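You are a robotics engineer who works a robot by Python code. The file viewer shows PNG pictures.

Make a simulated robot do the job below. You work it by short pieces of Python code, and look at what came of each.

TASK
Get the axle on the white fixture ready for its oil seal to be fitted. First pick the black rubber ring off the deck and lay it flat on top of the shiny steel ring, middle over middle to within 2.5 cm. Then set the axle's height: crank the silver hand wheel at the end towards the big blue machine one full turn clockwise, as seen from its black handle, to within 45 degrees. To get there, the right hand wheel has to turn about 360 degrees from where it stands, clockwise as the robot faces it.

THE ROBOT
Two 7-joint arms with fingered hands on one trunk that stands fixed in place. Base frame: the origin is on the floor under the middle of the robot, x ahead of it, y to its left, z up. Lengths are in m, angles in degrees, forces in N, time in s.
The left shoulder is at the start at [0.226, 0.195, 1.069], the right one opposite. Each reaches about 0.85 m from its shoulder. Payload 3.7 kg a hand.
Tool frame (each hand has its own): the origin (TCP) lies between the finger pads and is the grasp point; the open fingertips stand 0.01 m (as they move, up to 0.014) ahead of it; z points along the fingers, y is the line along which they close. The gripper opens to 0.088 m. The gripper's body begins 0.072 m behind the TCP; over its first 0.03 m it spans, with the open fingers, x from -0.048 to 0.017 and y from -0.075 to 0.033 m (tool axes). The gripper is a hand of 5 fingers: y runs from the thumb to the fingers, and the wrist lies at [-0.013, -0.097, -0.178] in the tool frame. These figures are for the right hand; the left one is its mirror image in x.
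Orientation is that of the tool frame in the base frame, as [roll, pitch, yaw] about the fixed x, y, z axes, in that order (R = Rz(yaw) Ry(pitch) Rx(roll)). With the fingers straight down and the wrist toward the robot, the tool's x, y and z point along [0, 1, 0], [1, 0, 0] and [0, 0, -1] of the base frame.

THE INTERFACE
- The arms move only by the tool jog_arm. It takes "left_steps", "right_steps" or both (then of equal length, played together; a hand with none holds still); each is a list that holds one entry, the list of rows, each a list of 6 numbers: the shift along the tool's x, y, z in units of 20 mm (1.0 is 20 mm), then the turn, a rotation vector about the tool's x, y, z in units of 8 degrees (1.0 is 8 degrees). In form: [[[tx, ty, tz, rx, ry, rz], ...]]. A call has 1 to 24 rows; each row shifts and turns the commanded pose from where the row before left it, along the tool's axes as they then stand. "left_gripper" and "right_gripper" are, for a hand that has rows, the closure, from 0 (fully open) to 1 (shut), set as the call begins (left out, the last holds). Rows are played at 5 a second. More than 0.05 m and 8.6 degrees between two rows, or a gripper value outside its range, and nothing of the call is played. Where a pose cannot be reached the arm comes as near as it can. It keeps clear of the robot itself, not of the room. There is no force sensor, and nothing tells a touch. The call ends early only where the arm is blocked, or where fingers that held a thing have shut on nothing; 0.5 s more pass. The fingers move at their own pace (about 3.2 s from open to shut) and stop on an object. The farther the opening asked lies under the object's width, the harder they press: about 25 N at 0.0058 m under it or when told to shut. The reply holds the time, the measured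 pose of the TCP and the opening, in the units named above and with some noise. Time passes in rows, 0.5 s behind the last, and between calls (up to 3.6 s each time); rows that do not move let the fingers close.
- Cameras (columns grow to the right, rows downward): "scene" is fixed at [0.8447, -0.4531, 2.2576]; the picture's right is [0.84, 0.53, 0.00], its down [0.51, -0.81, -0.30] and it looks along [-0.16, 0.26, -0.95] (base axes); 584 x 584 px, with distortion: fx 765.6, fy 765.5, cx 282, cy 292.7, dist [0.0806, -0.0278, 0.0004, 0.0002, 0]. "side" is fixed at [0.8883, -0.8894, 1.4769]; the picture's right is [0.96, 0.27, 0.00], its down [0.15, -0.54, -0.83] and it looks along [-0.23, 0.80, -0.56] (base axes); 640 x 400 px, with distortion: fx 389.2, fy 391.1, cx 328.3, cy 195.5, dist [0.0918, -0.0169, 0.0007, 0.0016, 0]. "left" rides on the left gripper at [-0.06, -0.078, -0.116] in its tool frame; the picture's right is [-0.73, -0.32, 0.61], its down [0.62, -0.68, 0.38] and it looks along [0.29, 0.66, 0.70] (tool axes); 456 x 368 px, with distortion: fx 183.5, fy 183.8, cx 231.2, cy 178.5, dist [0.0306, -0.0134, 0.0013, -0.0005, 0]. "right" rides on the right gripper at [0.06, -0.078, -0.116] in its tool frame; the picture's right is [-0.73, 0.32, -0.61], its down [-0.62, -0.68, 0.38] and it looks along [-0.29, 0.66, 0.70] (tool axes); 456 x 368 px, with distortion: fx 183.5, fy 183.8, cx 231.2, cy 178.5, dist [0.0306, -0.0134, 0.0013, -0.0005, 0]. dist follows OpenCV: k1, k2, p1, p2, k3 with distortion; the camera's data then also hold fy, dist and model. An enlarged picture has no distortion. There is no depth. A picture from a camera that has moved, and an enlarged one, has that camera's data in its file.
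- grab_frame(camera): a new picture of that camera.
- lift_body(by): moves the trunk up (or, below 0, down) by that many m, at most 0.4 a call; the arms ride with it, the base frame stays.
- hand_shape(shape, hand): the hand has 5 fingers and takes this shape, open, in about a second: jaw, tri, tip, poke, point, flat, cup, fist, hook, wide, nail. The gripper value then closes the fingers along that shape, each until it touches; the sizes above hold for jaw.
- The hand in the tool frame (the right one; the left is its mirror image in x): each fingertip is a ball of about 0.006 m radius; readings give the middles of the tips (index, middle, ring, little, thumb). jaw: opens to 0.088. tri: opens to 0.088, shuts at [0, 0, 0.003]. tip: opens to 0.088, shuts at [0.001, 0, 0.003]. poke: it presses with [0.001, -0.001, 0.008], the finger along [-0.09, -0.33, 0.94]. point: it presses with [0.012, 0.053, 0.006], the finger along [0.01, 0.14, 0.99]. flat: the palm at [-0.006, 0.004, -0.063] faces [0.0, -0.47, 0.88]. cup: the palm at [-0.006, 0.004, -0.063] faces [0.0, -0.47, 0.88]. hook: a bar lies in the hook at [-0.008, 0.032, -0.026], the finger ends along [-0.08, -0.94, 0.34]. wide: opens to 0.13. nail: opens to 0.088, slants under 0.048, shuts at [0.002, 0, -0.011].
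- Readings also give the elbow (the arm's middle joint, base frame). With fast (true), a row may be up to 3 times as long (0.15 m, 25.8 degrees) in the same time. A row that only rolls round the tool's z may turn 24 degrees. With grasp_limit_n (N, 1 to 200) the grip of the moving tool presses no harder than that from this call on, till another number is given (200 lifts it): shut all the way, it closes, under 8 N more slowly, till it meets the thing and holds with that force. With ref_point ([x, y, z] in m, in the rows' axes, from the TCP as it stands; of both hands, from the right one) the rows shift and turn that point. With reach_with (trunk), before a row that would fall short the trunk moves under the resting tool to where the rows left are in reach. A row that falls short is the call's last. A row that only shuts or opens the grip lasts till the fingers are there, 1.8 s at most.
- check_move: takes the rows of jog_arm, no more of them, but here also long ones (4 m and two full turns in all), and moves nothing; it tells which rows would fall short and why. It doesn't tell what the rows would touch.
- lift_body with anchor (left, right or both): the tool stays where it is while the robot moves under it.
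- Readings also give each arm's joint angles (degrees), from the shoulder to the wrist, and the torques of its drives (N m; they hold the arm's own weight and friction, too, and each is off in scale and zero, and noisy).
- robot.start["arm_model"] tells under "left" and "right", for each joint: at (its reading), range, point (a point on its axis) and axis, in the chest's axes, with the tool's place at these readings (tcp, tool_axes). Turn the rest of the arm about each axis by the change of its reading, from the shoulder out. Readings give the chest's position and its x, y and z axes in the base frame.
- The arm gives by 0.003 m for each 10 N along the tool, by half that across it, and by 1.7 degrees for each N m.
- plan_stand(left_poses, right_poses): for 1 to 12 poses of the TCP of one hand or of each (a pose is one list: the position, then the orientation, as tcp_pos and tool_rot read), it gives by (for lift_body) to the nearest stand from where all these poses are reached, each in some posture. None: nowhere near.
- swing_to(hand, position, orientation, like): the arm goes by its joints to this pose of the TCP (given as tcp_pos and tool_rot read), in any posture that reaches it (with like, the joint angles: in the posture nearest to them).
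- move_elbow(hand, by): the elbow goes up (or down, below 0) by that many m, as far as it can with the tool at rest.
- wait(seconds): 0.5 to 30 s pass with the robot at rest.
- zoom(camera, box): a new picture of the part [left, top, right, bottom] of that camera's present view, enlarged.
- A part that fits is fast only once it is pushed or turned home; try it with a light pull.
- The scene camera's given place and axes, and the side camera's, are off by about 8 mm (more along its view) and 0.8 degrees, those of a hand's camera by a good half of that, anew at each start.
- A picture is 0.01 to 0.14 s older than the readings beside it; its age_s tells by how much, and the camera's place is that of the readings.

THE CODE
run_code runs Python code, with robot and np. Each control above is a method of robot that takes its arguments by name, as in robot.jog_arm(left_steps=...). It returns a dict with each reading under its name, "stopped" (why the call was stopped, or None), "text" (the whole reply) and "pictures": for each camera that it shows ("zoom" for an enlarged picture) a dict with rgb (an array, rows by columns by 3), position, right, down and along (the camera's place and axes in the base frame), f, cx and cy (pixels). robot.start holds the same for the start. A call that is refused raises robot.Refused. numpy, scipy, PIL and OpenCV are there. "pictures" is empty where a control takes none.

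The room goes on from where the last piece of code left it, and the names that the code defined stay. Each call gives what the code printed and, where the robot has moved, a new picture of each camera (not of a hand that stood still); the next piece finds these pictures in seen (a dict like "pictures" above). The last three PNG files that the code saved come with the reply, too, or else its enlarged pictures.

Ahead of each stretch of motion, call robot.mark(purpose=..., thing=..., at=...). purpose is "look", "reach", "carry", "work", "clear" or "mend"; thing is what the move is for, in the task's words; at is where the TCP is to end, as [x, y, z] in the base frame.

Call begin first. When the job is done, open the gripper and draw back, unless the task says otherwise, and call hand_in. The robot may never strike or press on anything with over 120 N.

Request:
begin()

```text
The code runs in /workdir/runs/start0.
time_s: 0.0
left_tcp_pos: [0.5645, 0.1974, 1.1067]
left_tool_rot: [-180.0, 0.0, 90.1]
left_grip_width: 0.0876
left_shape: jaw
left_fingertips: [[-0.0044, 0.0493, 0.0027], [0.0091, 0.0498, 0.0034], [0.023, 0.0501, -0.0009], [0.0363, 0.0477, -0.0165], [0.0002, -0.0504, 0.0012]]
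left_joint angles: [129.1, 54.7, -43.3, 130.4, 85.6, -115.2, 66.7]
left_joint torques: [11.85, -0.85, 4.63, -1.87, -0.41, 0.14, 0.05]
left_elbow: [0.4332, 0.455, 1.0983]
right_tcp_pos: [0.5366, -0.2616, 1.1172]
right_tool_rot: [-179.9, 0.0, 90.0]
right_grip_width: 0.0877
right_shape: jaw
right_fingertips: [[0.0049, 0.0491, 0.0015], [-0.0081, 0.0501, 0.0029], [-0.0225, 0.0508, -0.0001], [-0.0358, 0.0481, -0.0163], [0.0, -0.0501, 0.0005]]
right_joint angles: [123.0, 65.8, -31.7, 131.0, -89.1, 115.2, -122.8]
right_joint torques: [8.5, 1.32, 3.85, -3.03, -0.28, -0.25, 0.09]
right_elbow: [0.3771, -0.4922, 1.0844]
trunk travel left (down, up): [-0.098, 0.318]
chest position: [0.2099, -0.0008, 1.0823]
chest axes: [[0.7997, -0.0002, -0.6004], [0.0002, 1.0, 0.0], [0.6004, -0.0001, 0.7997]]
at 0 s; pictures: scene, right, left, side
```

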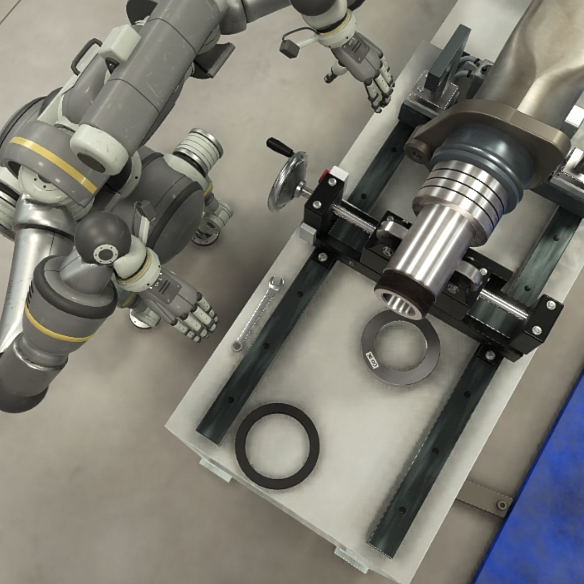

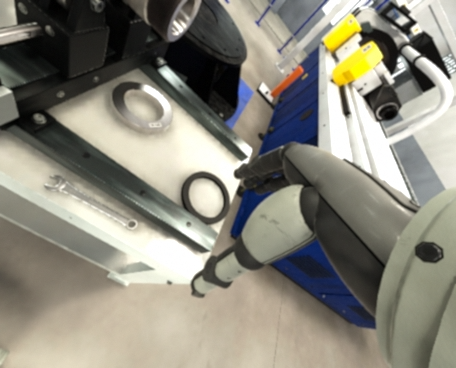

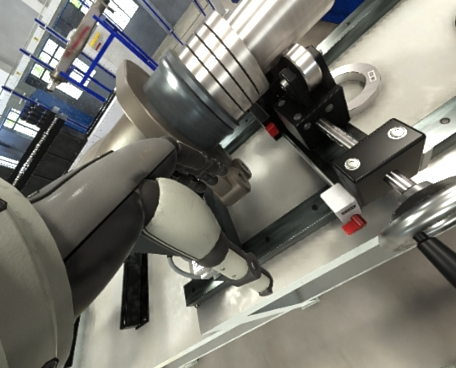

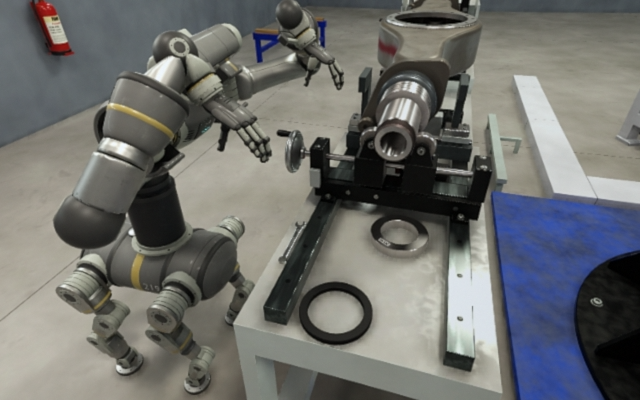

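```python
import numpy as np, cv2, json
from PIL import Image
S=robot.start
print(S.keys())
for k,v in S['pictures'].items():
    print(k,{a:(b if a!='rgb' else b.shape) for a,b in v.items()})
print(json.dumps(S['arm_model'],default=str))
z1=robot.zoom(camera='scene',box=[215,385,335,505])
z2=robot.zoom(camera='scene',box=[340,285,460,405])
z3=robot.zoom(camera='scene',box=[245,115,365,235])
for z in (z1,z2,z3): print({a:(b if a!='rgb' else b.shape) for a,b in z['pictures']['zoom'].items()})
```

```text
dict_keys(['stopped', 'text', 'time_s', 'left_tcp_pos', 'left_tool_rot', 'left_grip_width', 'left_shape', 'left_fingertips', 'left_joint angles', 'left_joint torques', 'left_elbow', 'right_tcp_pos', 'right_tool_rot', 'right_grip_width', 'right_shape', 'right_fingertips', 'right_joint angles', 'right_joint torques', 'right_elbow', 'trunk travel left (down, up)', 'chest position', 'chest axes', 'pictures', 'arm_model'])
scene {'position': array([ 0.8447, -0.4531,  2.2576]), 'right': array([0.845 , 0.5347, 0.    ]), 'down': array([ 0.5095, -0.8052, -0.3034]), 'along': array([-0.1622,  0.2563, -0.9529]), 'f': 765.6, 'cx': 282.0, 'cy': 292.7, 'fy': 765.5, 'dist': array([ 0.0806, -0.0278,  0.0004,  0.0002,  0.    ]), 'model': 'radial', 'age_s': 0.085, 'rgb': (584, 584, 3)}
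right {'position': array([ 0.4567, -0.2019,  1.2337]), 'right': array([ 0.3213, -0.7271,  0.6067]), 'down': array([-0.6822, -0.6221, -0.3842]), 'along': array([ 0.6567, -0.2904, -0.696 ]), 'f': 183.5, 'cx': 231.2, 'cy': 178.5, 'fy': 183.8, 'dist': array([ 0.0306, -0.0134,  0.0013, -0.0005,  0.    ]), 'model': 'radial', 'age_s': 0.041, 'rgb': (368, 456, 3)}
left {'position': array([0.485 , 0.1392, 1.2225]), 'right': array([-0.3241, -0.7258, -0.6067]), 'down': array([-0.6802,  0.6246, -0.3836]), 'along': array([ 0.6574,  0.2884, -0.6962]), 'f': 183.5, 'cx': 231.2, 'cy': 178.5, 'fy': 183.8, 'dist': array([ 0.0306, -0.0134,  0.0013, -0.0005,  0.    ]), 'model': 'radial', 'age_s': 0.023, 'rgb': (368, 456, 3)}
side {'position': array([ 0.8883, -0.8894,  1.4769]), 'right': array([0.9615, 0.2749, 0.    ]), 'down': array([ 0.1535, -0.5369, -0.8296]), 'along': array([-0.2281,  0.7976, -0.5584]), 'f': 389.2, 'cx': 328.3, 'cy': 195.5, 'fy': 391.1, 'dist': array([ 0.0918, -0.0169,  0.0007,  0.0016,  0.    ]), 'model': 'radial', 'age_s': 0.084, 'rgb': (400, 640, 3)}
{"left": {"at": [129.08, 54.74, -43.3, 130.43, 85.55, -115.17, 66.66], "range": [[-66.0, 170.0], [-23.0, 147.0], [-147.0, 147.0], [2.0, 144.0], [-164.0, 164.0], [-115.0, 115.0], [-172.0, 172.0]], "point": [[0.02, 0.125, 0.0], [0.02, 0.195, 0.0], [0.0647, 0.2765, 0.0363], [0.1684, 0.4549, 0.1487], [0.1478, 0.3841, 0.2203], [0.0833, 0.2105, 0.317], [0.1361, 0.2105, 0.3017]], "axis": [[0.0, -1.0, 0.0], [-0.6304, 0.0, 0.7763], [-0.4482, -0.8165, -0.3639], [0.8936, -0.4202, -0.1577], [0.309, 0.8309, -0.4628], [-0.2552, -0.3963, -0.8819], [-0.9606, 0.0002, 0.2779]], "slides": [false, false, false, false, false, false, false], "tcp": [0.2674, 0.1979, 0.2328], "tool_axes": [[0.0002, 1.0, -0.0002], [0.8001, -0.0001, 0.5999], [0.5999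, -0.0002, -0.8001]]}, "right": {"at": [122.99, 65.79, -31.67, 130.96, -89.15, 115.16, -122.83], "range": [[-66.0, 170.0], [-23.0, 147.0], [-147.0, 147.0], [2.0, 144.0], [-164.0, 164.0], [-115.0, 115.0], [-172.0, 172.0]], "point": [[0.02, -0.125, 0.0], [0.02, -0.195, 0.0], [0.0543, -0.2861, 0.0223], [0.1326, -0.4921, 0.1035], [0.1125, -0.4337, 0.1857], [0.0556, -0.2749, 0.3089], [0.1085, -0.2749, 0.2936]], "axis": [[0.0, -1.0, 0.0], [0.5444, 0.0, -0.8388], [0.344, -0.912, 0.2233], [-0.9369, -0.349, 0.0179], [-0.2721, 0.7605, 0.5896], [-0.2333, 0.5423, -0.8072], [0.9607, -0.0001, -0.2777]], "slides": [false, false, false, false, false, false, false], "tcp": [0.2399, -0.2623, 0.2248], "tool_axes": [[0.0001, 1.0, 0.0001], [0.7999, -0.0002, 0.6001], [0.6001, 0.0, -0.7999]]}}
{'position': array([ 0.8447, -0.4531,  2.2576]), 'right': array([0.845 , 0.5347, 0.    ]), 'down': array([ 0.5095, -0.8052, -0.3034]), 'along': array([-0.1622,  0.2563, -0.9529]), 'f': 3732.8, 'cx': 326.0, 'cy': -447.1, 'age_s': 0.085, 'rgb': (584, 584, 3)}
{'position': array([ 0.8447, -0.4531,  2.2576]), 'right': array([0.845 , 0.5347, 0.    ]), 'down': array([ 0.5095, -0.8052, -0.3034]), 'along': array([-0.1622,  0.2563, -0.9529]), 'f': 3732.8, 'cx': -281.2, 'cy': 37.4, 'age_s': 0.085, 'rgb': (584, 584, 3)}
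{'position': array([ 0.8447, -0.4531,  2.2576]), 'right': array([0.845 , 0.5347, 0.    ]), 'down': array([ 0.5095, -0.8052, -0.3034]), 'along': array([-0.1622,  0.2563, -0.9529]), 'f': 3730.2, 'cx': 180.2, 'cy': 863.4, 'age_s': 0.085, 'rgb': (584, 584, 3)}
at 0 s; pictures: 002_zoom.png, 003_zoom.png, 004_zoom.png
```

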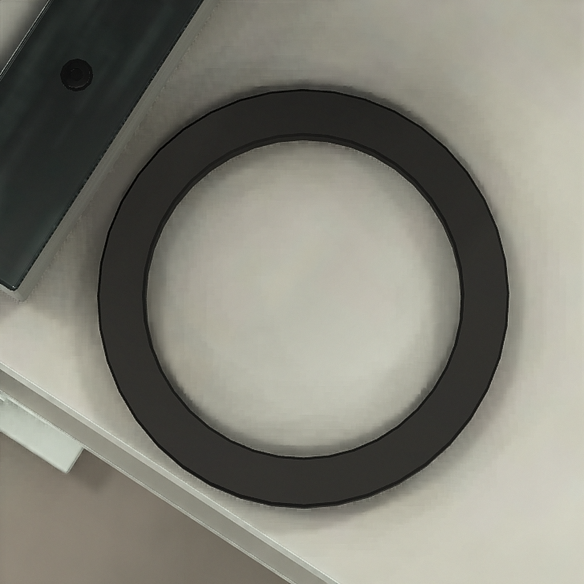

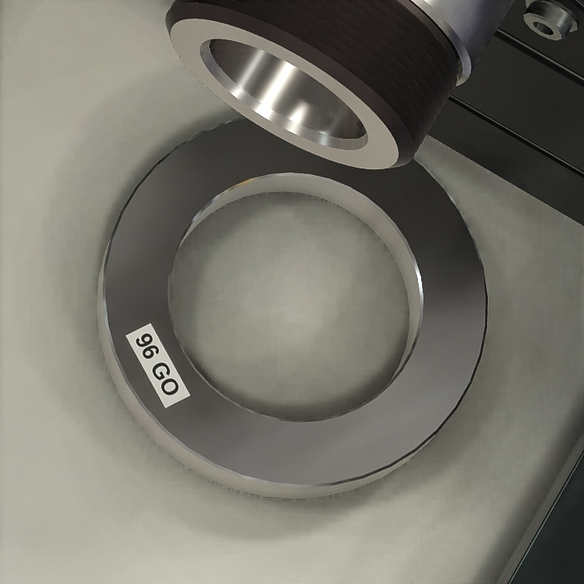

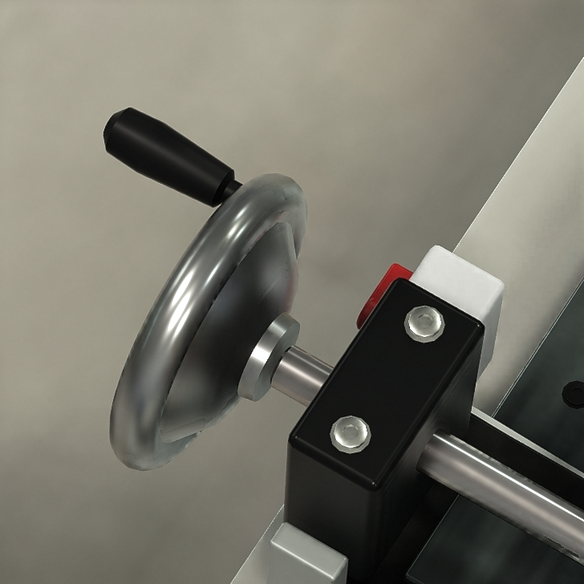

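```python
sc_black=z1['pictures']['zoom'];sc_steel=z2['pictures']['zoom'];sc_wheel=z3['pictures']['zoom']
sd_black=robot.zoom(camera='side',box=[286,262,386,362])['pictures']['zoom']
sd_steel=robot.zoom(camera='side',box=[350,185,450,285])['pictures']['zoom']
sd_wheel=robot.zoom(camera='side',box=[262,108,352,198])['pictures']['zoom']
for z in (sd_black,sd_steel,sd_wheel): print({a:(b if a!='rgb' else b.shape) for a,b in z.items()})
```

```text
{'position': array([ 0.8883, -0.8894,  1.4769]), 'right': array([0.9615, 0.2749, 0.    ]), 'down': array([ 0.1535, -0.5369, -0.8296]), 'along': array([-0.2281,  0.7976, -0.5584]), 'f': 1589.0, 'cx': 288.9, 'cy': -268.7, 'age_s': 0.084, 'rgb': (397, 640, 3)}
{'position': array([ 0.8883, -0.8894,  1.4769]), 'right': array([0.9615, 0.2749, 0.    ]), 'down': array([ 0.1535, -0.5369, -0.8296]), 'along': array([-0.2281,  0.7976, -0.5584]), 'f': 1560.3, 'cx': 35.2, 'cy': 41.7, 'age_s': 0.084, 'rgb': (397, 640, 3)}
{'position': array([ 0.8883, -0.8894,  1.4769]), 'right': array([0.9615, 0.2749, 0.    ]), 'down': array([ 0.1535, -0.5369, -0.8296]), 'along': array([-0.2281,  0.7976, -0.5584]), 'f': 1731.7, 'cx': 414.4, 'cy': 385.5, 'age_s': 0.084, 'rgb': (397, 640, 3)}
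at 0 s; pictures: 005_zoom.png, 006_zoom.png, 007_zoom.png
```

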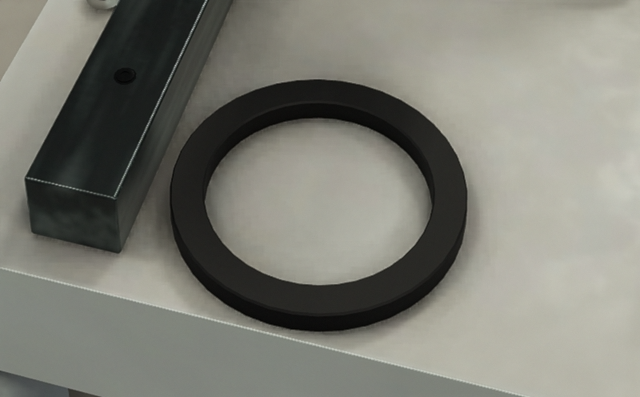

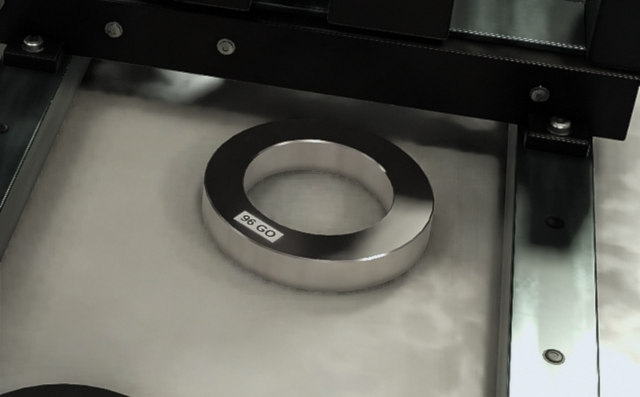

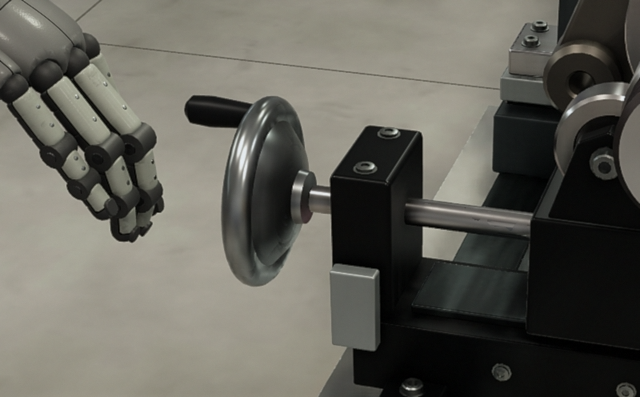

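```python
from scipy.spatial.transform import Rotation as Rot
from scipy.optimize import least_squares
def ray(c,u,v):
    fy=c.get('fy',c['f'])
    if 'dist' in c and c['dist'] is not None:
        K=np.array([[c['f'],0,c['cx']],[0,fy,c['cy']],[0,0,1]])
        p=cv2.undistortPoints(np.array([[[u,v]]],float),K,np.array(c['dist'],float))[0,0]
    else: p=np.array([(u-c['cx'])/c['f'],(v-c['cy'])/fy])
    d=np.array(c['along'])+p[0]*np.array(c['right'])+p[1]*np.array(c['down'])
    return np.array(c['position']),d/np.linalg.norm(d)
def proj(c,P):
    P=np.atleast_2d(P)-np.array(c['position'])
    x=P@c['right'];y=P@c['down'];z=P@c['along']
    x=x/z;y=y/z
    if 'dist' in c and c['dist'] is not None:
        k1,k2,p1,p2,k3=c['dist'];r2=x*x+y*y;s=1+k1*r2+k2*r2**2+k3*r2**3
        x,y=x*s+2*p1*x*y+p2*(r2+2*x*x),y*s+p1*(r2+2*y*y)+2*p2*x*y
    return np.stack([c['f']*x+c['cx'],c.get('fy',c['f'])*y+c['cy']],-1)
def tri(*obs):
    A=np.zeros((3,3));b=np.zeros(3);rs=[]
    for c,u,v in obs:
        o,d=ray(c,u,v);M=np.eye(3)-np.outer(d,d);A+=M;b+=M@o;rs.append((o,M))
    P=np.linalg.solve(A,b)
    return P.round(4),[round(float(np.linalg.norm(M@(P-o))),4) for o,M in rs]
def onz(c,u,v,z):
    o,d=ray(c,u,v);return o+d*(z-o[2])/d[2]
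print('bolt1',tri((sc_wheel,424,322),(sd_wheel,389,131),(S['pictures']['left'],352,164)))
print('bolt2',tri((sc_wheel,350,432),(sd_wheel,366,165),(S['pictures']['left'],397,132)))
print('handle tip',tri((sc_wheel,115,128),(sd_wheel,188,109)))
print('handle root',tri((sc_wheel,228,189),(sd_wheel,250,114)))
print('label',tri((sc_steel,158,365),(sd_steel,258,227),(S['pictures']['right'],154,126),(S['pictures']['left'],372,76)))
print('rail hole',tri((sc_black,77,74),(sd_black,125,75)))
print('rail corner',tri((sc_black,16,291),(sd_black,115,197)))
r_rings=robot.zoom(camera='right',box=[95,65,255,235])['pictures']['zoom']
l_wheel=robot.zoom(camera='left',box=[300,110,456,300])['pictures']['zoom']
sd_ax=robot.zoom(camera='side',box=[300,60,500,260])['pictures']['zoom']
```

```text
bolt1 (array([0.592 , 0.0983, 0.9929]), [0.0152, 0.0093, 0.0095])
bolt2 (array([0.592 , 0.0461, 0.9943]), [0.0143, 0.0098, 0.0091])
handle tip (array([0.4374, 0.1334, 0.963 ]), [0.0053, 0.0053])
handle root (array([0.4867, 0.1327, 0.9657]), [0.008, 0.008])
label (array([ 0.8149, -0.1056,  0.8212]), [0.0168, 0.0079, 0.0055, 0.0104])
rail hole (array([ 0.626 , -0.2967,  0.8083]), [0.0042, 0.0042])
rail corner (array([ 0.652 , -0.379 ,  0.8078]), [0.0045, 0.0045])
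at 0 s; pictures: 008_zoom.png, 009_zoom.png, 010_zoom.png
```

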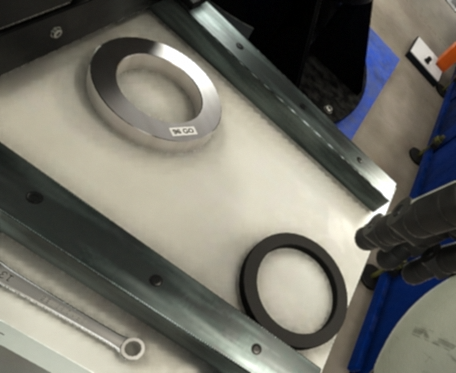

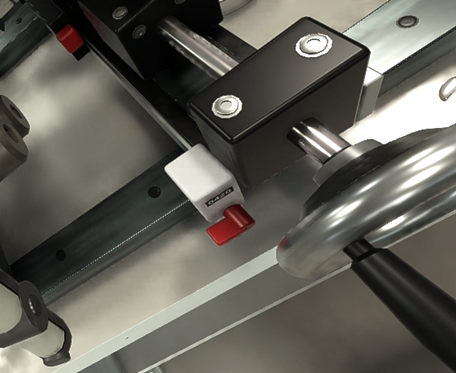

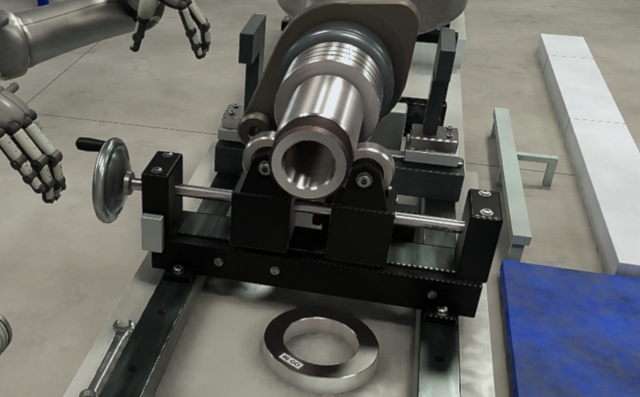

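```python
def Rm(rpy): return Rot.from_euler('xyz',rpy,degrees=True).as_matrix()
def tips(st,h): return np.array(st[h+'_tcp_pos'])+np.array(st[h+'_fingertips'])@Rm(st[h+'_tool_rot']).T
def draw(c,pts,name,scale=1,col=(255,0,0),lines=None):
    im=np.ascontiguousarray(c['rgb']).copy()
    if scale!=1: im=cv2.resize(im,None,fx=scale,fy=scale,interpolation=cv2.INTER_CUBIC)
    if pts is not None and len(pts):
        for i,(u,v) in enumerate(proj(c,pts)):
            cv2.circle(im,(int(round((u+.5)*scale-.5)),int(round((v+.5)*scale-.5))),3,col,1)
    for L in lines or []:
        q=((proj(c,L)+.5)*scale-.5)
        cv2.polylines(im,[np.round(q*16).astype(np.int32)],False,(0,255,0),1,cv2.LINE_AA,4)
    if name: Image.fromarray(im).save(name)
    return im
Z=lambda cam,box: robot.zoom(camera=cam,box=[int(b) for b in box])['pictures']['zoom']
sc_rh=Z('scene',[130,260,230,360]);sc_lh=Z('scene',[310,25,410,125])
sd_rh=Z('side',[195,105,302,172]);sd_lh=Z('side',[270,35,377,102])
a=draw(sc_rh,tips(S,'right'),None);b=draw(sc_lh,tips(S,'left'),None)
Image.fromarray(np.hstack([a,b])).save('a.png')
a=draw(sd_rh,tips(S,'right'),None);b=draw(sd_lh,tips(S,'left'),None)
Image.fromarray(np.hstack([a,b])).save('b.png')
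a=draw(S['pictures']['right'],tips(S,'right'),None,1.5);b=draw(S['pictures']['left'],tips(S,'left'),None,1.5)
Image.fromarray(np.hstack([a,b])).save('c.png')
```

```text
at 0 s; pictures: a.png, b.png, c.png
```

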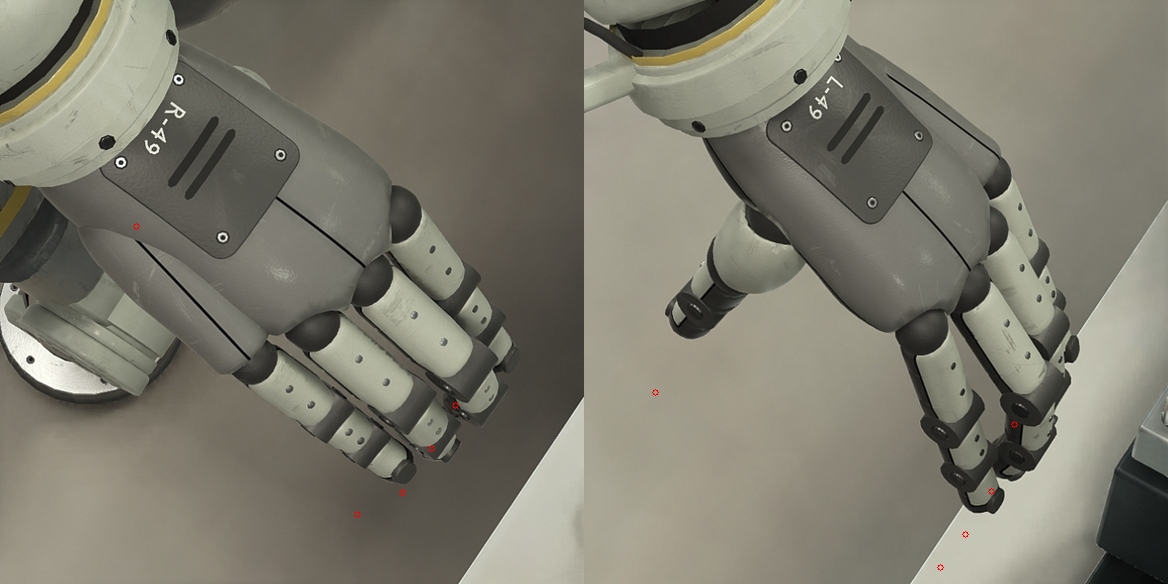

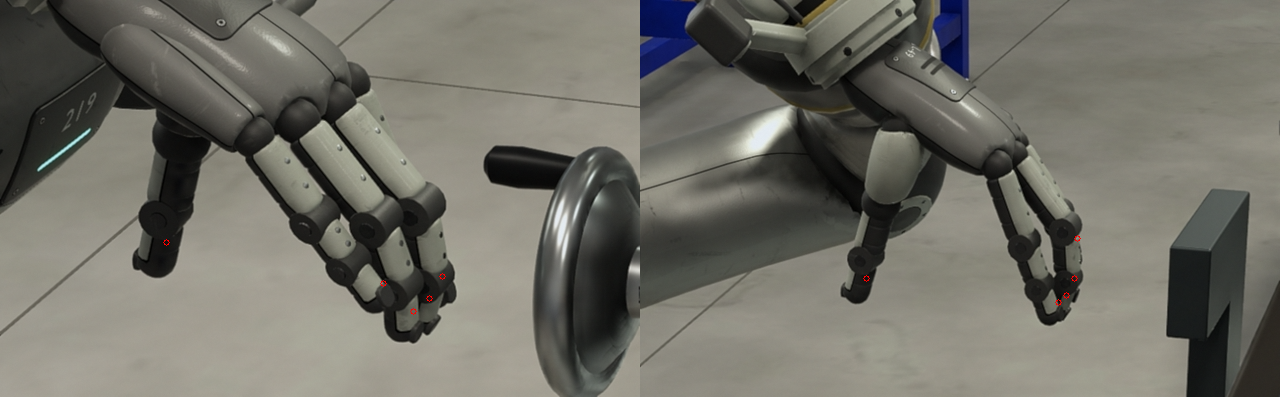

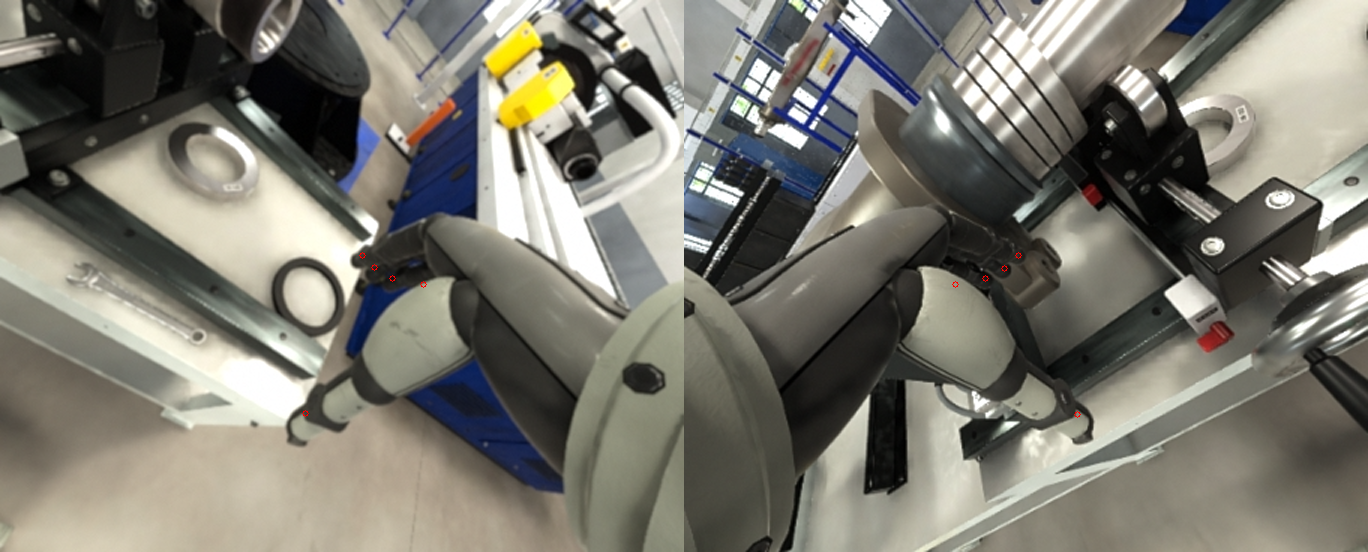

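```python
def grid(c,scale=1,step=50):
    im=draw(c,None,None,scale)
    H,W=c['rgb'].shape[:2]
    for u in range(0,W,step):
        cv2.line(im,(int(u*scale),0),(int(u*scale),6),(255,255,0),1);cv2.putText(im,str(u),(int(u*scale)+2,16),0,0.35,(255,255,0),1)
    for v in range(0,H,step):
        cv2.line(im,(0,int(v*scale)),(6,int(v*scale)),(255,255,0),1);cv2.putText(im,str(v),(8,int(v*scale)+4),0,0.35,(255,255,0),1)
    return im
sc_deck=Z('scene',[160,230,520,584])
sd_deck=Z('side',[220,185,540,400])
r_deck=Z('right',[0,20,290,310])
Image.fromarray(draw(sc_deck,None,None,2)).save('a.png')
Image.fromarray(draw(sd_deck,None,None,2)).save('b.png')
Image.fromarray(draw(r_deck,None,None,3)).save('c.png')
```

```text
at 0 s; pictures: a.png, b.png, c.png
```

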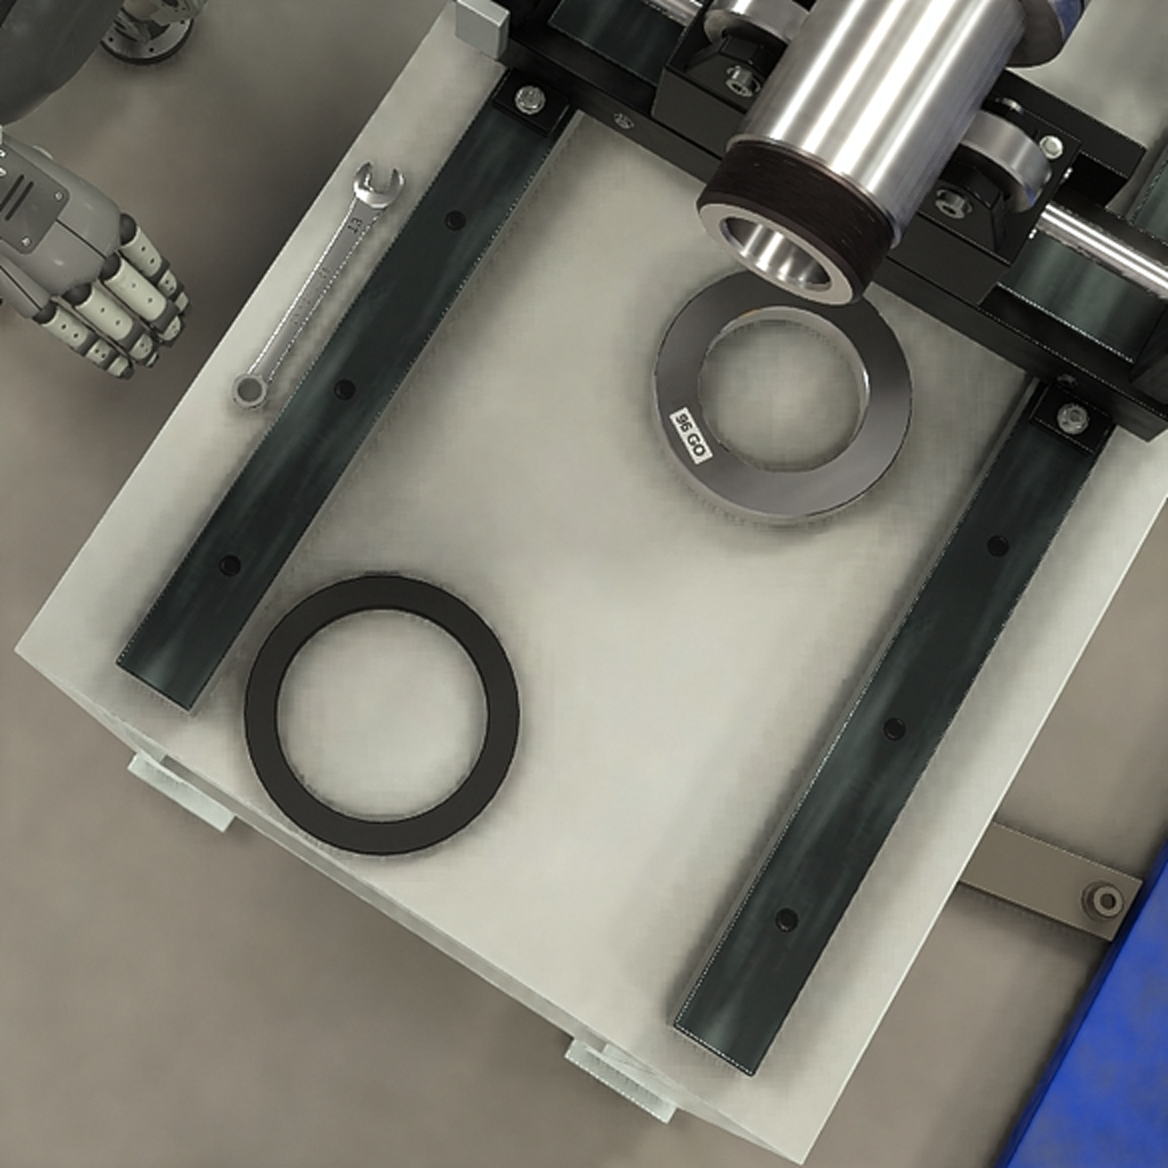

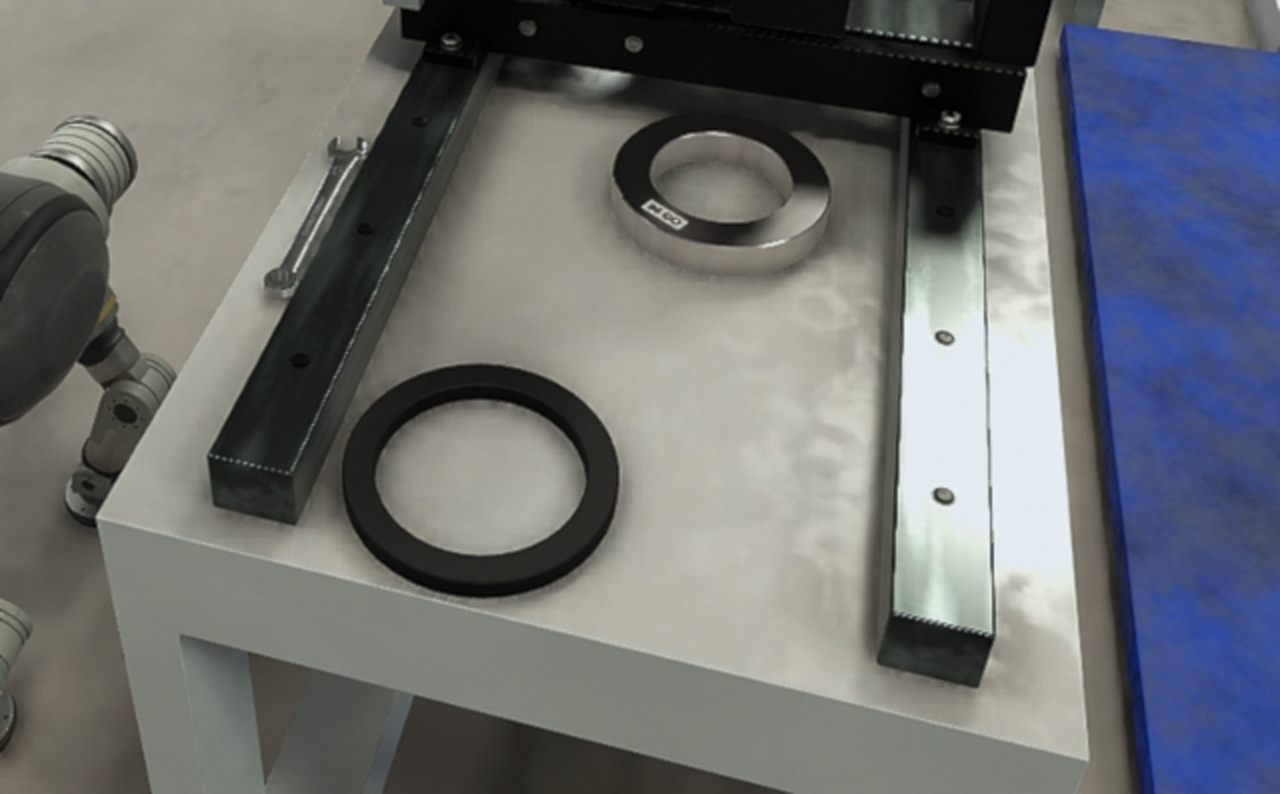

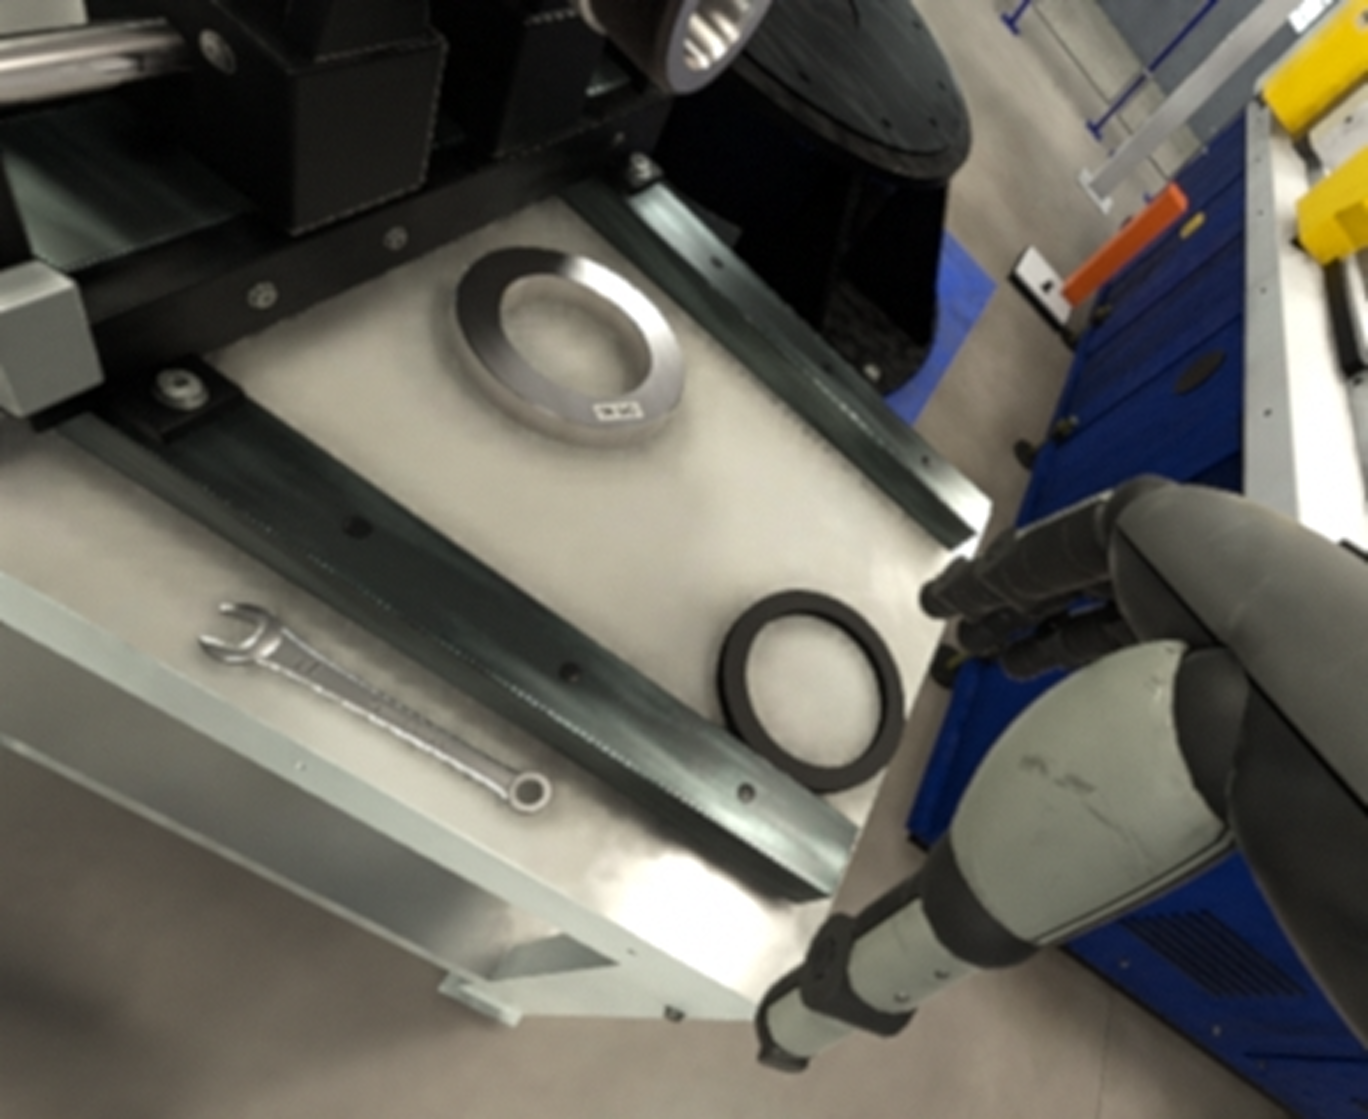

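```python
l_cnt=Z('left',[315,175,385,240])
l_lab=Z('left',[310,50,456,180])
l_th=Z('left',[170,130,370,310])
Image.fromarray(draw(l_cnt,None,None,2)).save('a.png')
Image.fromarray(draw(l_lab,None,None,2)).save('b.png')
Image.fromarray(draw(l_th,None,None,2)).save('c.png')
```

```text
at 0 s; pictures: a.png, b.png, c.png
```

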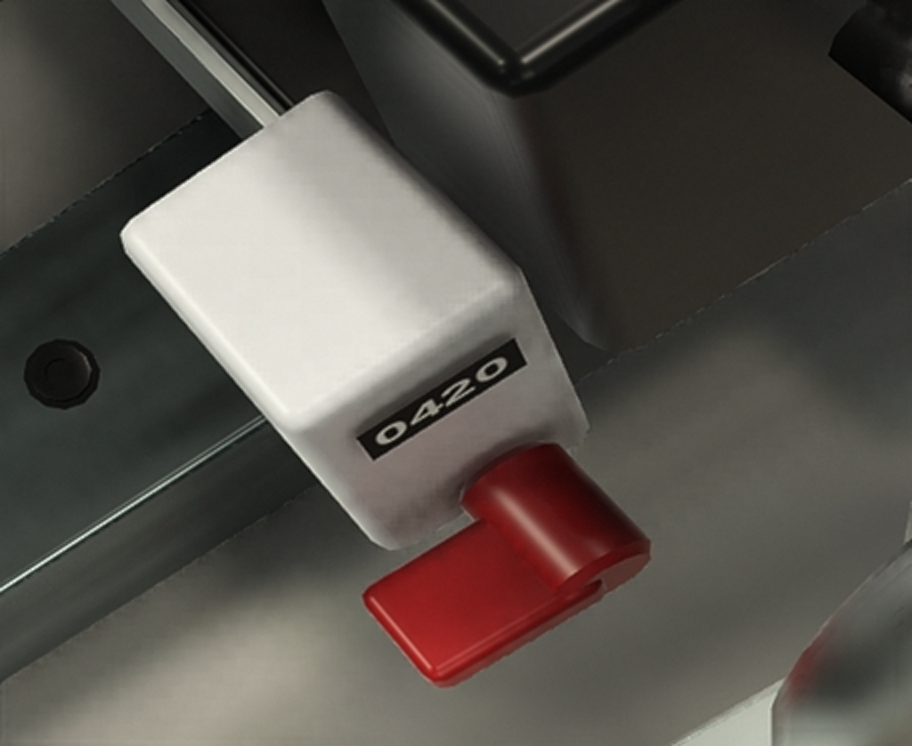

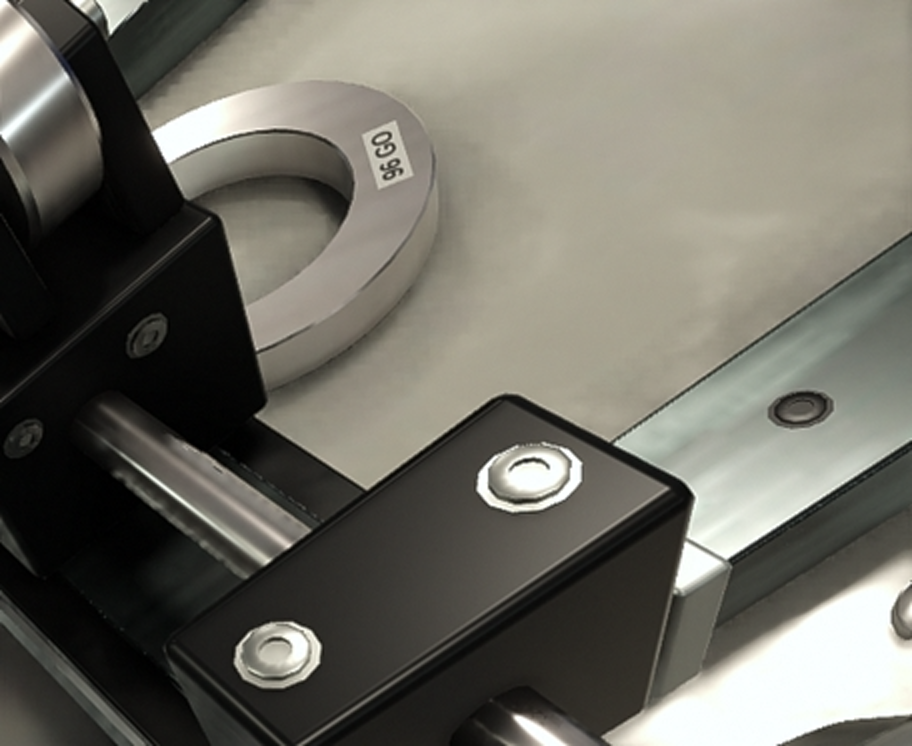

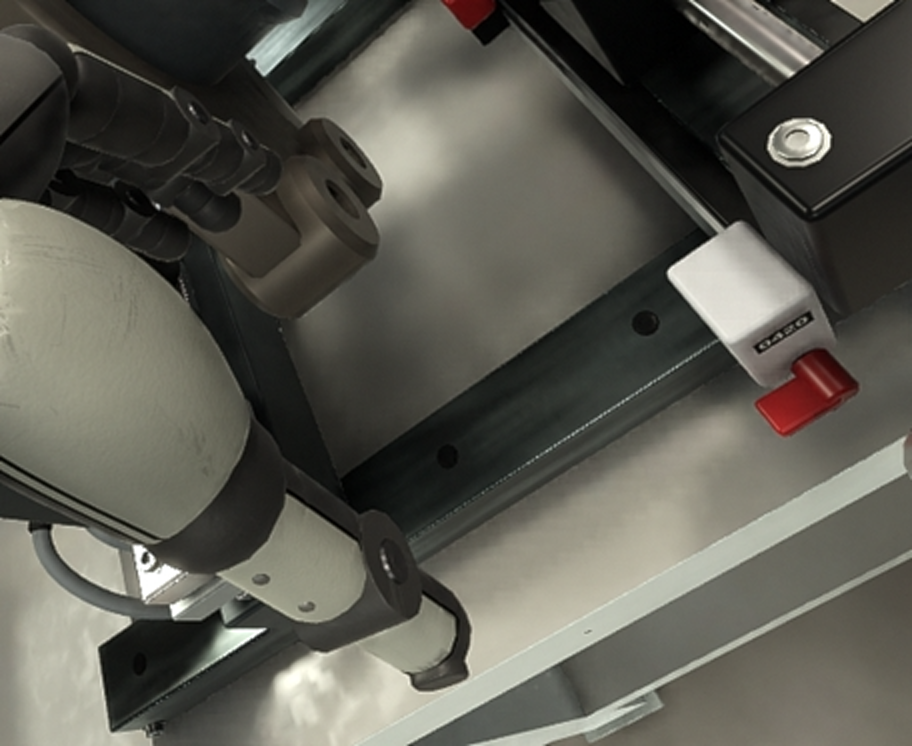

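```python
def h(u,v,s): return ((u+.5)/s-.5,(v+.5)/s-.5)
OBS=[] # (pointname, camname, camdict, u,v, sigma_px)
def add(n,cn,c,u,v,s=1,sig=1.0):
    uu,vv=h(u,v,s);OBS.append((n,cn,c,uu,vv,sig))
for n,a,b,c in [('n1',(455,220),(420,121),(358,527)),('n2',(345,389),(366,229),(570,672)),('n3',(230,565),(300,360),(746,792)),
                ('f1',(997,545),(945,211),(717,263)),('f2',(895,728),(944,338),None),('f3',(786,920),(943,495),(926,461)),
                ('nb',(530,98),(451,40),(180,385)),('fb',(1072,417),(951,117),(641,167)),('wr',(249,391),(279,279),(530,792)),
                ('lab',(690,436),(665,215),(617,411)),('nc1',(117,661),(209,457),(829,894)),('nc2',(191,710),(291,473),(857,830)),
                ('fc1',(674,1025),(893,614),(977,530)),('fc2',(752,1075),(993,635),(993,503)),('dc1',(15,650),(98,518),None),('dc2',(803,1163),(1088,760),None),
                ('sb1',(623,121),(528,28),(262,295))]:
    add(n,'scene',sc_deck,*a,2,0.7);add(n,'side',sd_deck,*b,2,0.7)
    if c: add(n,'right',r_deck,*c,3,0.7)
add('lab','left',l_lab,387,155,2);add('n1','left',l_lab,801,409,2)
add('b1','left',l_lab,278,653,2,1.5);add('b2','left',l_lab,529,475,2,1.5)
add('b1','scene',sc_wheel,424,323,1,1.5);add('b2','scene',sc_wheel,350,433,1,1.5)
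add('b1','side',sd_wheel,389,133,1,1.5);add('b2','side',sd_wheel,366,167,1,1.5)
KN={}
for hh in ('left','right'):
    for i,p in enumerate(tips(S,hh)): KN[hh[0]+str(i)]=p
add('r0','scene',sc_rh,503,358,1,8);add('r2','scene',sc_rh,443,447,1,8);add('r3','scene',sc_rh,399,468,1,6)
add('l4','scene',sc_lh,103,320,1,6);add('l0','scene',sc_lh,395,497,1,6);add('l1','scene',sc_lh,424,463,1,8)
add('r4','side',sd_rh,156,262,1,4);add('r2','side',sd_rh,400,329,1,4);add('r3','side',sd_rh,376,298,1,5)
add('l4','side',sd_lh,217,293,1,3);add('l0','side',sd_lh,408,315,1,3)
add('r4','right',r_deck,790,1025,3,6);add('r0','right',r_deck,940,598,3,3)
add('l4','left',l_th,432,640,2,8);add('l0','left',l_th,258,172,2,4);add('l1','left',l_th,218,209,2,4)
cams=['scene','side','right','left']
def corr(c,p):
    B=np.array([c['right'],c['down'],c['along']],float).T
    U,_,Vt=np.linalg.svd(B);B=U@Vt
    B2=B@Rot.from_rotvec(p[3:]).as_matrix()
    d=dict(c);d['position']=np.array(c['position'])+B@p[:3];d['right'],d['down'],d['along']=B2.T
    return d
def BA():
    global CP,PT
    names=sorted({o[0] for o in OBS if o[0] not in KN})
    P0=np.array([tri(*[(o[2],o[3],o[4]) for o in OBS if o[0]==n])[0] for n in names])
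    def res(x):
        cp=dict(zip(cams,x[:24].reshape(4,6)));P=dict(zip(names,x[24:].reshape(-1,3)));P.update(KN)
        r=[]
        for n,cn,c,u,v,s in OBS: r+=list((proj(corr(c,cp[cn]),P[n])[0]-[u,v])/s)
        for cn in cams:
            k=1 if cn in('scene','side') else 0.55
            r+=list(cp[cn][:3]/(k*np.array([.007,.007,.012])))+list(cp[cn][3:]/(k*np.radians(.7)))
        zs=np.array([P[n][2] for n in('n1','n2','n3','f1','f2','f3')]);r+=list((zs-zs.mean())/.0005)
        zs=np.array([P[n][2] for n in('nc1','nc2','fc1','fc2')]);r+=list((zs-zs.mean())/.0005)
        r+=[(P['b1'][2]-P['b2'][2])/.0005,(P['dc1'][2]-P['dc2'][2])/.0005]
        return np.array(r)
    s=least_squares(res,np.r_[np.zeros(24),P0.ravel()])
    CP=dict(zip(cams,s.x[:24].reshape(4,6)));PT=dict(zip(names,s.x[24:].reshape(-1,3)))
    cov=np.linalg.inv(s.jac.T@s.jac);sd=np.sqrt(np.diag(cov))[24:].reshape(-1,3)
    print('cost',s.cost,len(s.fun)-len(s.x))
    for cn in cams: print(cn,(CP[cn][:3]*1000).round(1),np.degrees(CP[cn][3:]).round(2))
    for n,e in zip(names,sd): print(n,PT[n].round(4),(e*1000).round(1))
    for o,r in zip(OBS,s.fun[:2*len(OBS)].reshape(-1,2)):
        if np.abs(r).max()>1.8: print('big',o[:2],r.round(1))
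BA()
```

```text
cost 20.632094598751273 99
scene [-6.9 -1.5 11.3] [-0.76 -0.18  0.27]
side [-0.  -0.8  5.6] [0.35 0.13 0.29]
right [ 1.5 -4.1  0.6] [-0.38  0.37  0.33]
left [-0.7 -1.5  4.6] [-0.04  0.18  0.09]
b1 [0.5948 0.0897 0.9943] [0.7 0.9 1. ]
b2 [0.5947 0.0382 0.9943] [0.7 0.9 1. ]
dc1 [ 0.5491 -0.4209  0.7988] [1.4 1.8 1.9]
dc2 [ 1.0687 -0.4214  0.7988] [2.3 1.8 1.9]
f1 [ 0.9937 -0.0797  0.8439] [1.7 1.5 1.5]
f2 [ 0.9939 -0.1994  0.8439] [1.8 1.4 1.5]
f3 [ 0.9935 -0.3196  0.8441] [1.9 1.5 1.5]
fb [0.9937 0.0024 0.8612] [1.7 1.6 2. ]
fc1 [ 0.9703 -0.3984  0.8425] [1.9 1.6 1.6]
fc2 [ 1.0173 -0.3982  0.8428] [2.1 1.6 1.6]
lab [ 0.8155 -0.1128  0.8266] [1.3 1.3 1.8]
n1 [ 0.6343 -0.0789  0.8441] [1.  1.1 1.4]
n2 [ 0.6338 -0.199   0.8441] [1.1 1.2 1.4]
n3 [ 0.6335 -0.3188  0.8441] [1.1 1.4 1.4]
nb [0.6344 0.0035 0.8615] [1.  1.3 1.8]
nc1 [ 0.6099 -0.3971  0.8424] [1.2 1.5 1.5]
nc2 [ 0.6579 -0.3972  0.8426] [1.2 1.5 1.6]
sb1 [0.6893 0.0167 0.8731] [1.  1.3 1.8]
wr [ 0.5812 -0.2236  0.8096] [1.1 1.4 1.8]
big ('nc2', 'right') [ 0.5 -1.9]
at 0 s; pictures: none, as the robot has not moved
```

```python
C=lambda c,cn: corr(c,CP[cn])
def circ(c,r,ax='z',n=90):
    t=np.linspace(0,2*np.pi,n+1);c=np.array(c,float)
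    if ax=='z': return c+r*np.stack([np.cos(t),np.sin(t),0*t],1)
    if ax=='x': return c+r*np.stack([0*t,np.cos(t),np.sin(t)],1)
    if ax=='y': return c+r*np.stack([np.cos(t),0*t,np.sin(t)],1)
def dcirc(cam,c,r,pts,ax='z'):
    q=proj(cam,circ(c,r,ax,1440));pts=np.array(pts,float)
    d=np.linalg.norm(q[None]-pts[:,None],axis=2);i=d.argmin(1);cc=q.mean(0)
    t=q[(i+1)%1440]-q[i];n=np.stack([t[:,1],-t[:,0]],1);n/=np.linalg.norm(n,axis=1)[:,None]
    return ((pts-q[i])*n).sum(1)
scb,sdb=C(sc_black,'scene'),C(sd_black,'side')
def f(x):
    cx,cy,zt,zb,ro,ri=x
    return np.r_[dcirc(scb,[cx,cy,zt],ro,[(98,298),(509,298),(303,90),(303,507)]),
      dcirc(scb,[cx,cy,zt],ri,[(143,298),(464,298),(303,134),(303,459)]),
      dcirc(sdb,[cx,cy,zt],ro,[(319,79),(170,195),(467,195),(319,315)]),
      dcirc(sdb,[cx,cy,zt],ri,[(319,101),(319,285),(204,195),(435,195)]),
      dcirc(sdb,[cx,cy,zb],ri,[(319,117)]),dcirc(sdb,[cx,cy,zb],ro,[(319,331)])]
s=least_squares(f,[.76,-.34,.815,.8,.078,.06],diff_step=1e-4);BR=s.x;print('black',BR.round(4),s.fun.round(1))
scs,sds=C(sc_steel,'scene'),C(sd_steel,'side')
def f(x):
    cx,cy,zt,zb,ro,ri=x
    return np.r_[dcirc(scs,[cx,cy,zt],ro,[(104,290),(488,300),(300,485)]),
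      dcirc(scs,[cx,cy,zt],ri,[(168,295),(424,298),(295,173),(298,421)]),
      dcirc(sds,[cx,cy,zt],ro,[(204,185),(435,200),(330,261)]),
      dcirc(sds,[cx,cy,zt],ri,[(310,139),(325,235),(243,182),(394,192)]),
      dcirc(sds,[cx,cy,zb],ri,[(310,170)]),dcirc(sds,[cx,cy,zb],ro,[(325,292)])]
s=least_squares(f,[.85,-.06,.826,.8,.075,.048],diff_step=1e-4);SR=s.x;print('steel',SR.round(4),s.fun.round(1))
# spindle end
sda=C(sd_ax,'side')
def f(x):
    cx,cy,cz,ri,ro=x
    return np.r_[dcirc(scs,[cx,cy,cz],ri,[(201,53),(369,135),(290,52),(275,131),(235,38),(340,149)],'y'),
       dcirc(sda,[cx,cy,cz],ri,[(281,165),(336,168),(308,141),(308,191)],'y'),
       dcirc(sda,[cx,cy,cz],ro,[(272,165),(346,170),(308,200)],'y')]
s=least_squares(f,[.81,-.1,1.08,.03,.04],diff_step=1e-4);SP=s.x;print('spindle',SP.round(4),s.fun.round(1))
scw,sdw,lw=C(sc_wheel,'scene'),C(sd_wheel,'side'),C(l_wheel,'left')
print('handle tip',tri((scw,115,128),(sdw,187,109)))
print('handle root',tri((scw,224,187),(sdw,250,114),(lw,368,262)))
print('hub',tri((scw,283,364),(sdw,308,198)))
print('shaft at block',tri((scw,428,452),(sdw,408,211)))
```

```text
black [ 0.7482 -0.3403  0.8145  0.802   0.0777  0.0606] [-0.3 -0.   0.2 -0.4 -0.4 -0.2 -0.3  0.4  0.4 -0.2  0.5 -0.  -0.2  0.1
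  1.  -0.3  0.1  0.1]
steel [ 0.8476 -0.06    0.826   0.8     0.0747  0.0496] [ 0.5 -0.2  0.4 -0.1 -0.9  0.9 -0.2 -1.4 -0.2  0.2 -0.8 -0.4 -0.2  1.4
  0.3  0.3]
spindle [ 0.8093 -0.0735  1.0796  0.0322  0.0421] [ 2.2  2.9 -7.5 -7.4 -0.1 -0.2  1.5  0.5  0.8  1.   1.1 -0.7 -0.4]
handle tip (array([0.4532, 0.0987, 0.9895]), [0.0013, 0.0013])
handle root (array([0.5001, 0.0997, 0.9907]), [0.0022, 0.0038, 0.0018])
hub (array([0.5488, 0.0645, 0.9533]), [0.0017, 0.0017])
shaft at block (array([0.6153, 0.0627, 0.9541]), [0.0003, 0.0003])
at 0 s; pictures: none, as the robot has not moved
```

```python
l_w2=Z('left',[370,160,456,310])
Image.fromarray(draw(l_w2,None,None,2)).save('a.png')
def dtor(cam,c,R,r,pts):
    out=[];P=circ(c,R,'x',720)
    for u,v in pts:
        o,d=ray(cam,u,v);Q=P-o;out.append(np.linalg.norm(Q-np.outer(Q@d,d),axis=1).min()-r)
    return np.array(out)
def f(x):
    return np.r_[dtor(scw,x[:3],x[3],x[4],[(275,173),(308,212),(110,430),(138,470),(215,208),(165,283),(125,360),(175,456)]),
                 dtor(sdw,x[:3],x[3],x[4],[(270,96),(254,287),(221,210),(232,145),(226,255),(296,112)])]*1000
s=least_squares(f,[.52,.064,.953,.06,.01]);WH=s.x;print(WH.round(4),s.fun.round(1))
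hy,hz=0.0995,0.990
L=[circ(WH[:3],WH[3],'x'),np.array([[.45,hy,hz],[.51,hy,hz]]),np.array([[.5,.064,.953],[.75,.064,.953]]),circ([.46,hy,hz],.011,'x'),circ([.498,hy,hz],.008,'x')]
draw(scw,None,'b.png',2,lines=L);draw(sdw,None,'c.png',2,lines=L)
draw(C(l_w2,'left'),None,'a.png',2,lines=L);
```

```text
[0.5177 0.0646 0.9533 0.0526 0.0097] [-0.3  0.3 -0.4  0.2  0.4 -0.3  0.4 -0.3  0.2  0.1  0.3 -0.2 -0.2 -0.1]
at 0 s; pictures: b.png, c.png, a.png
```

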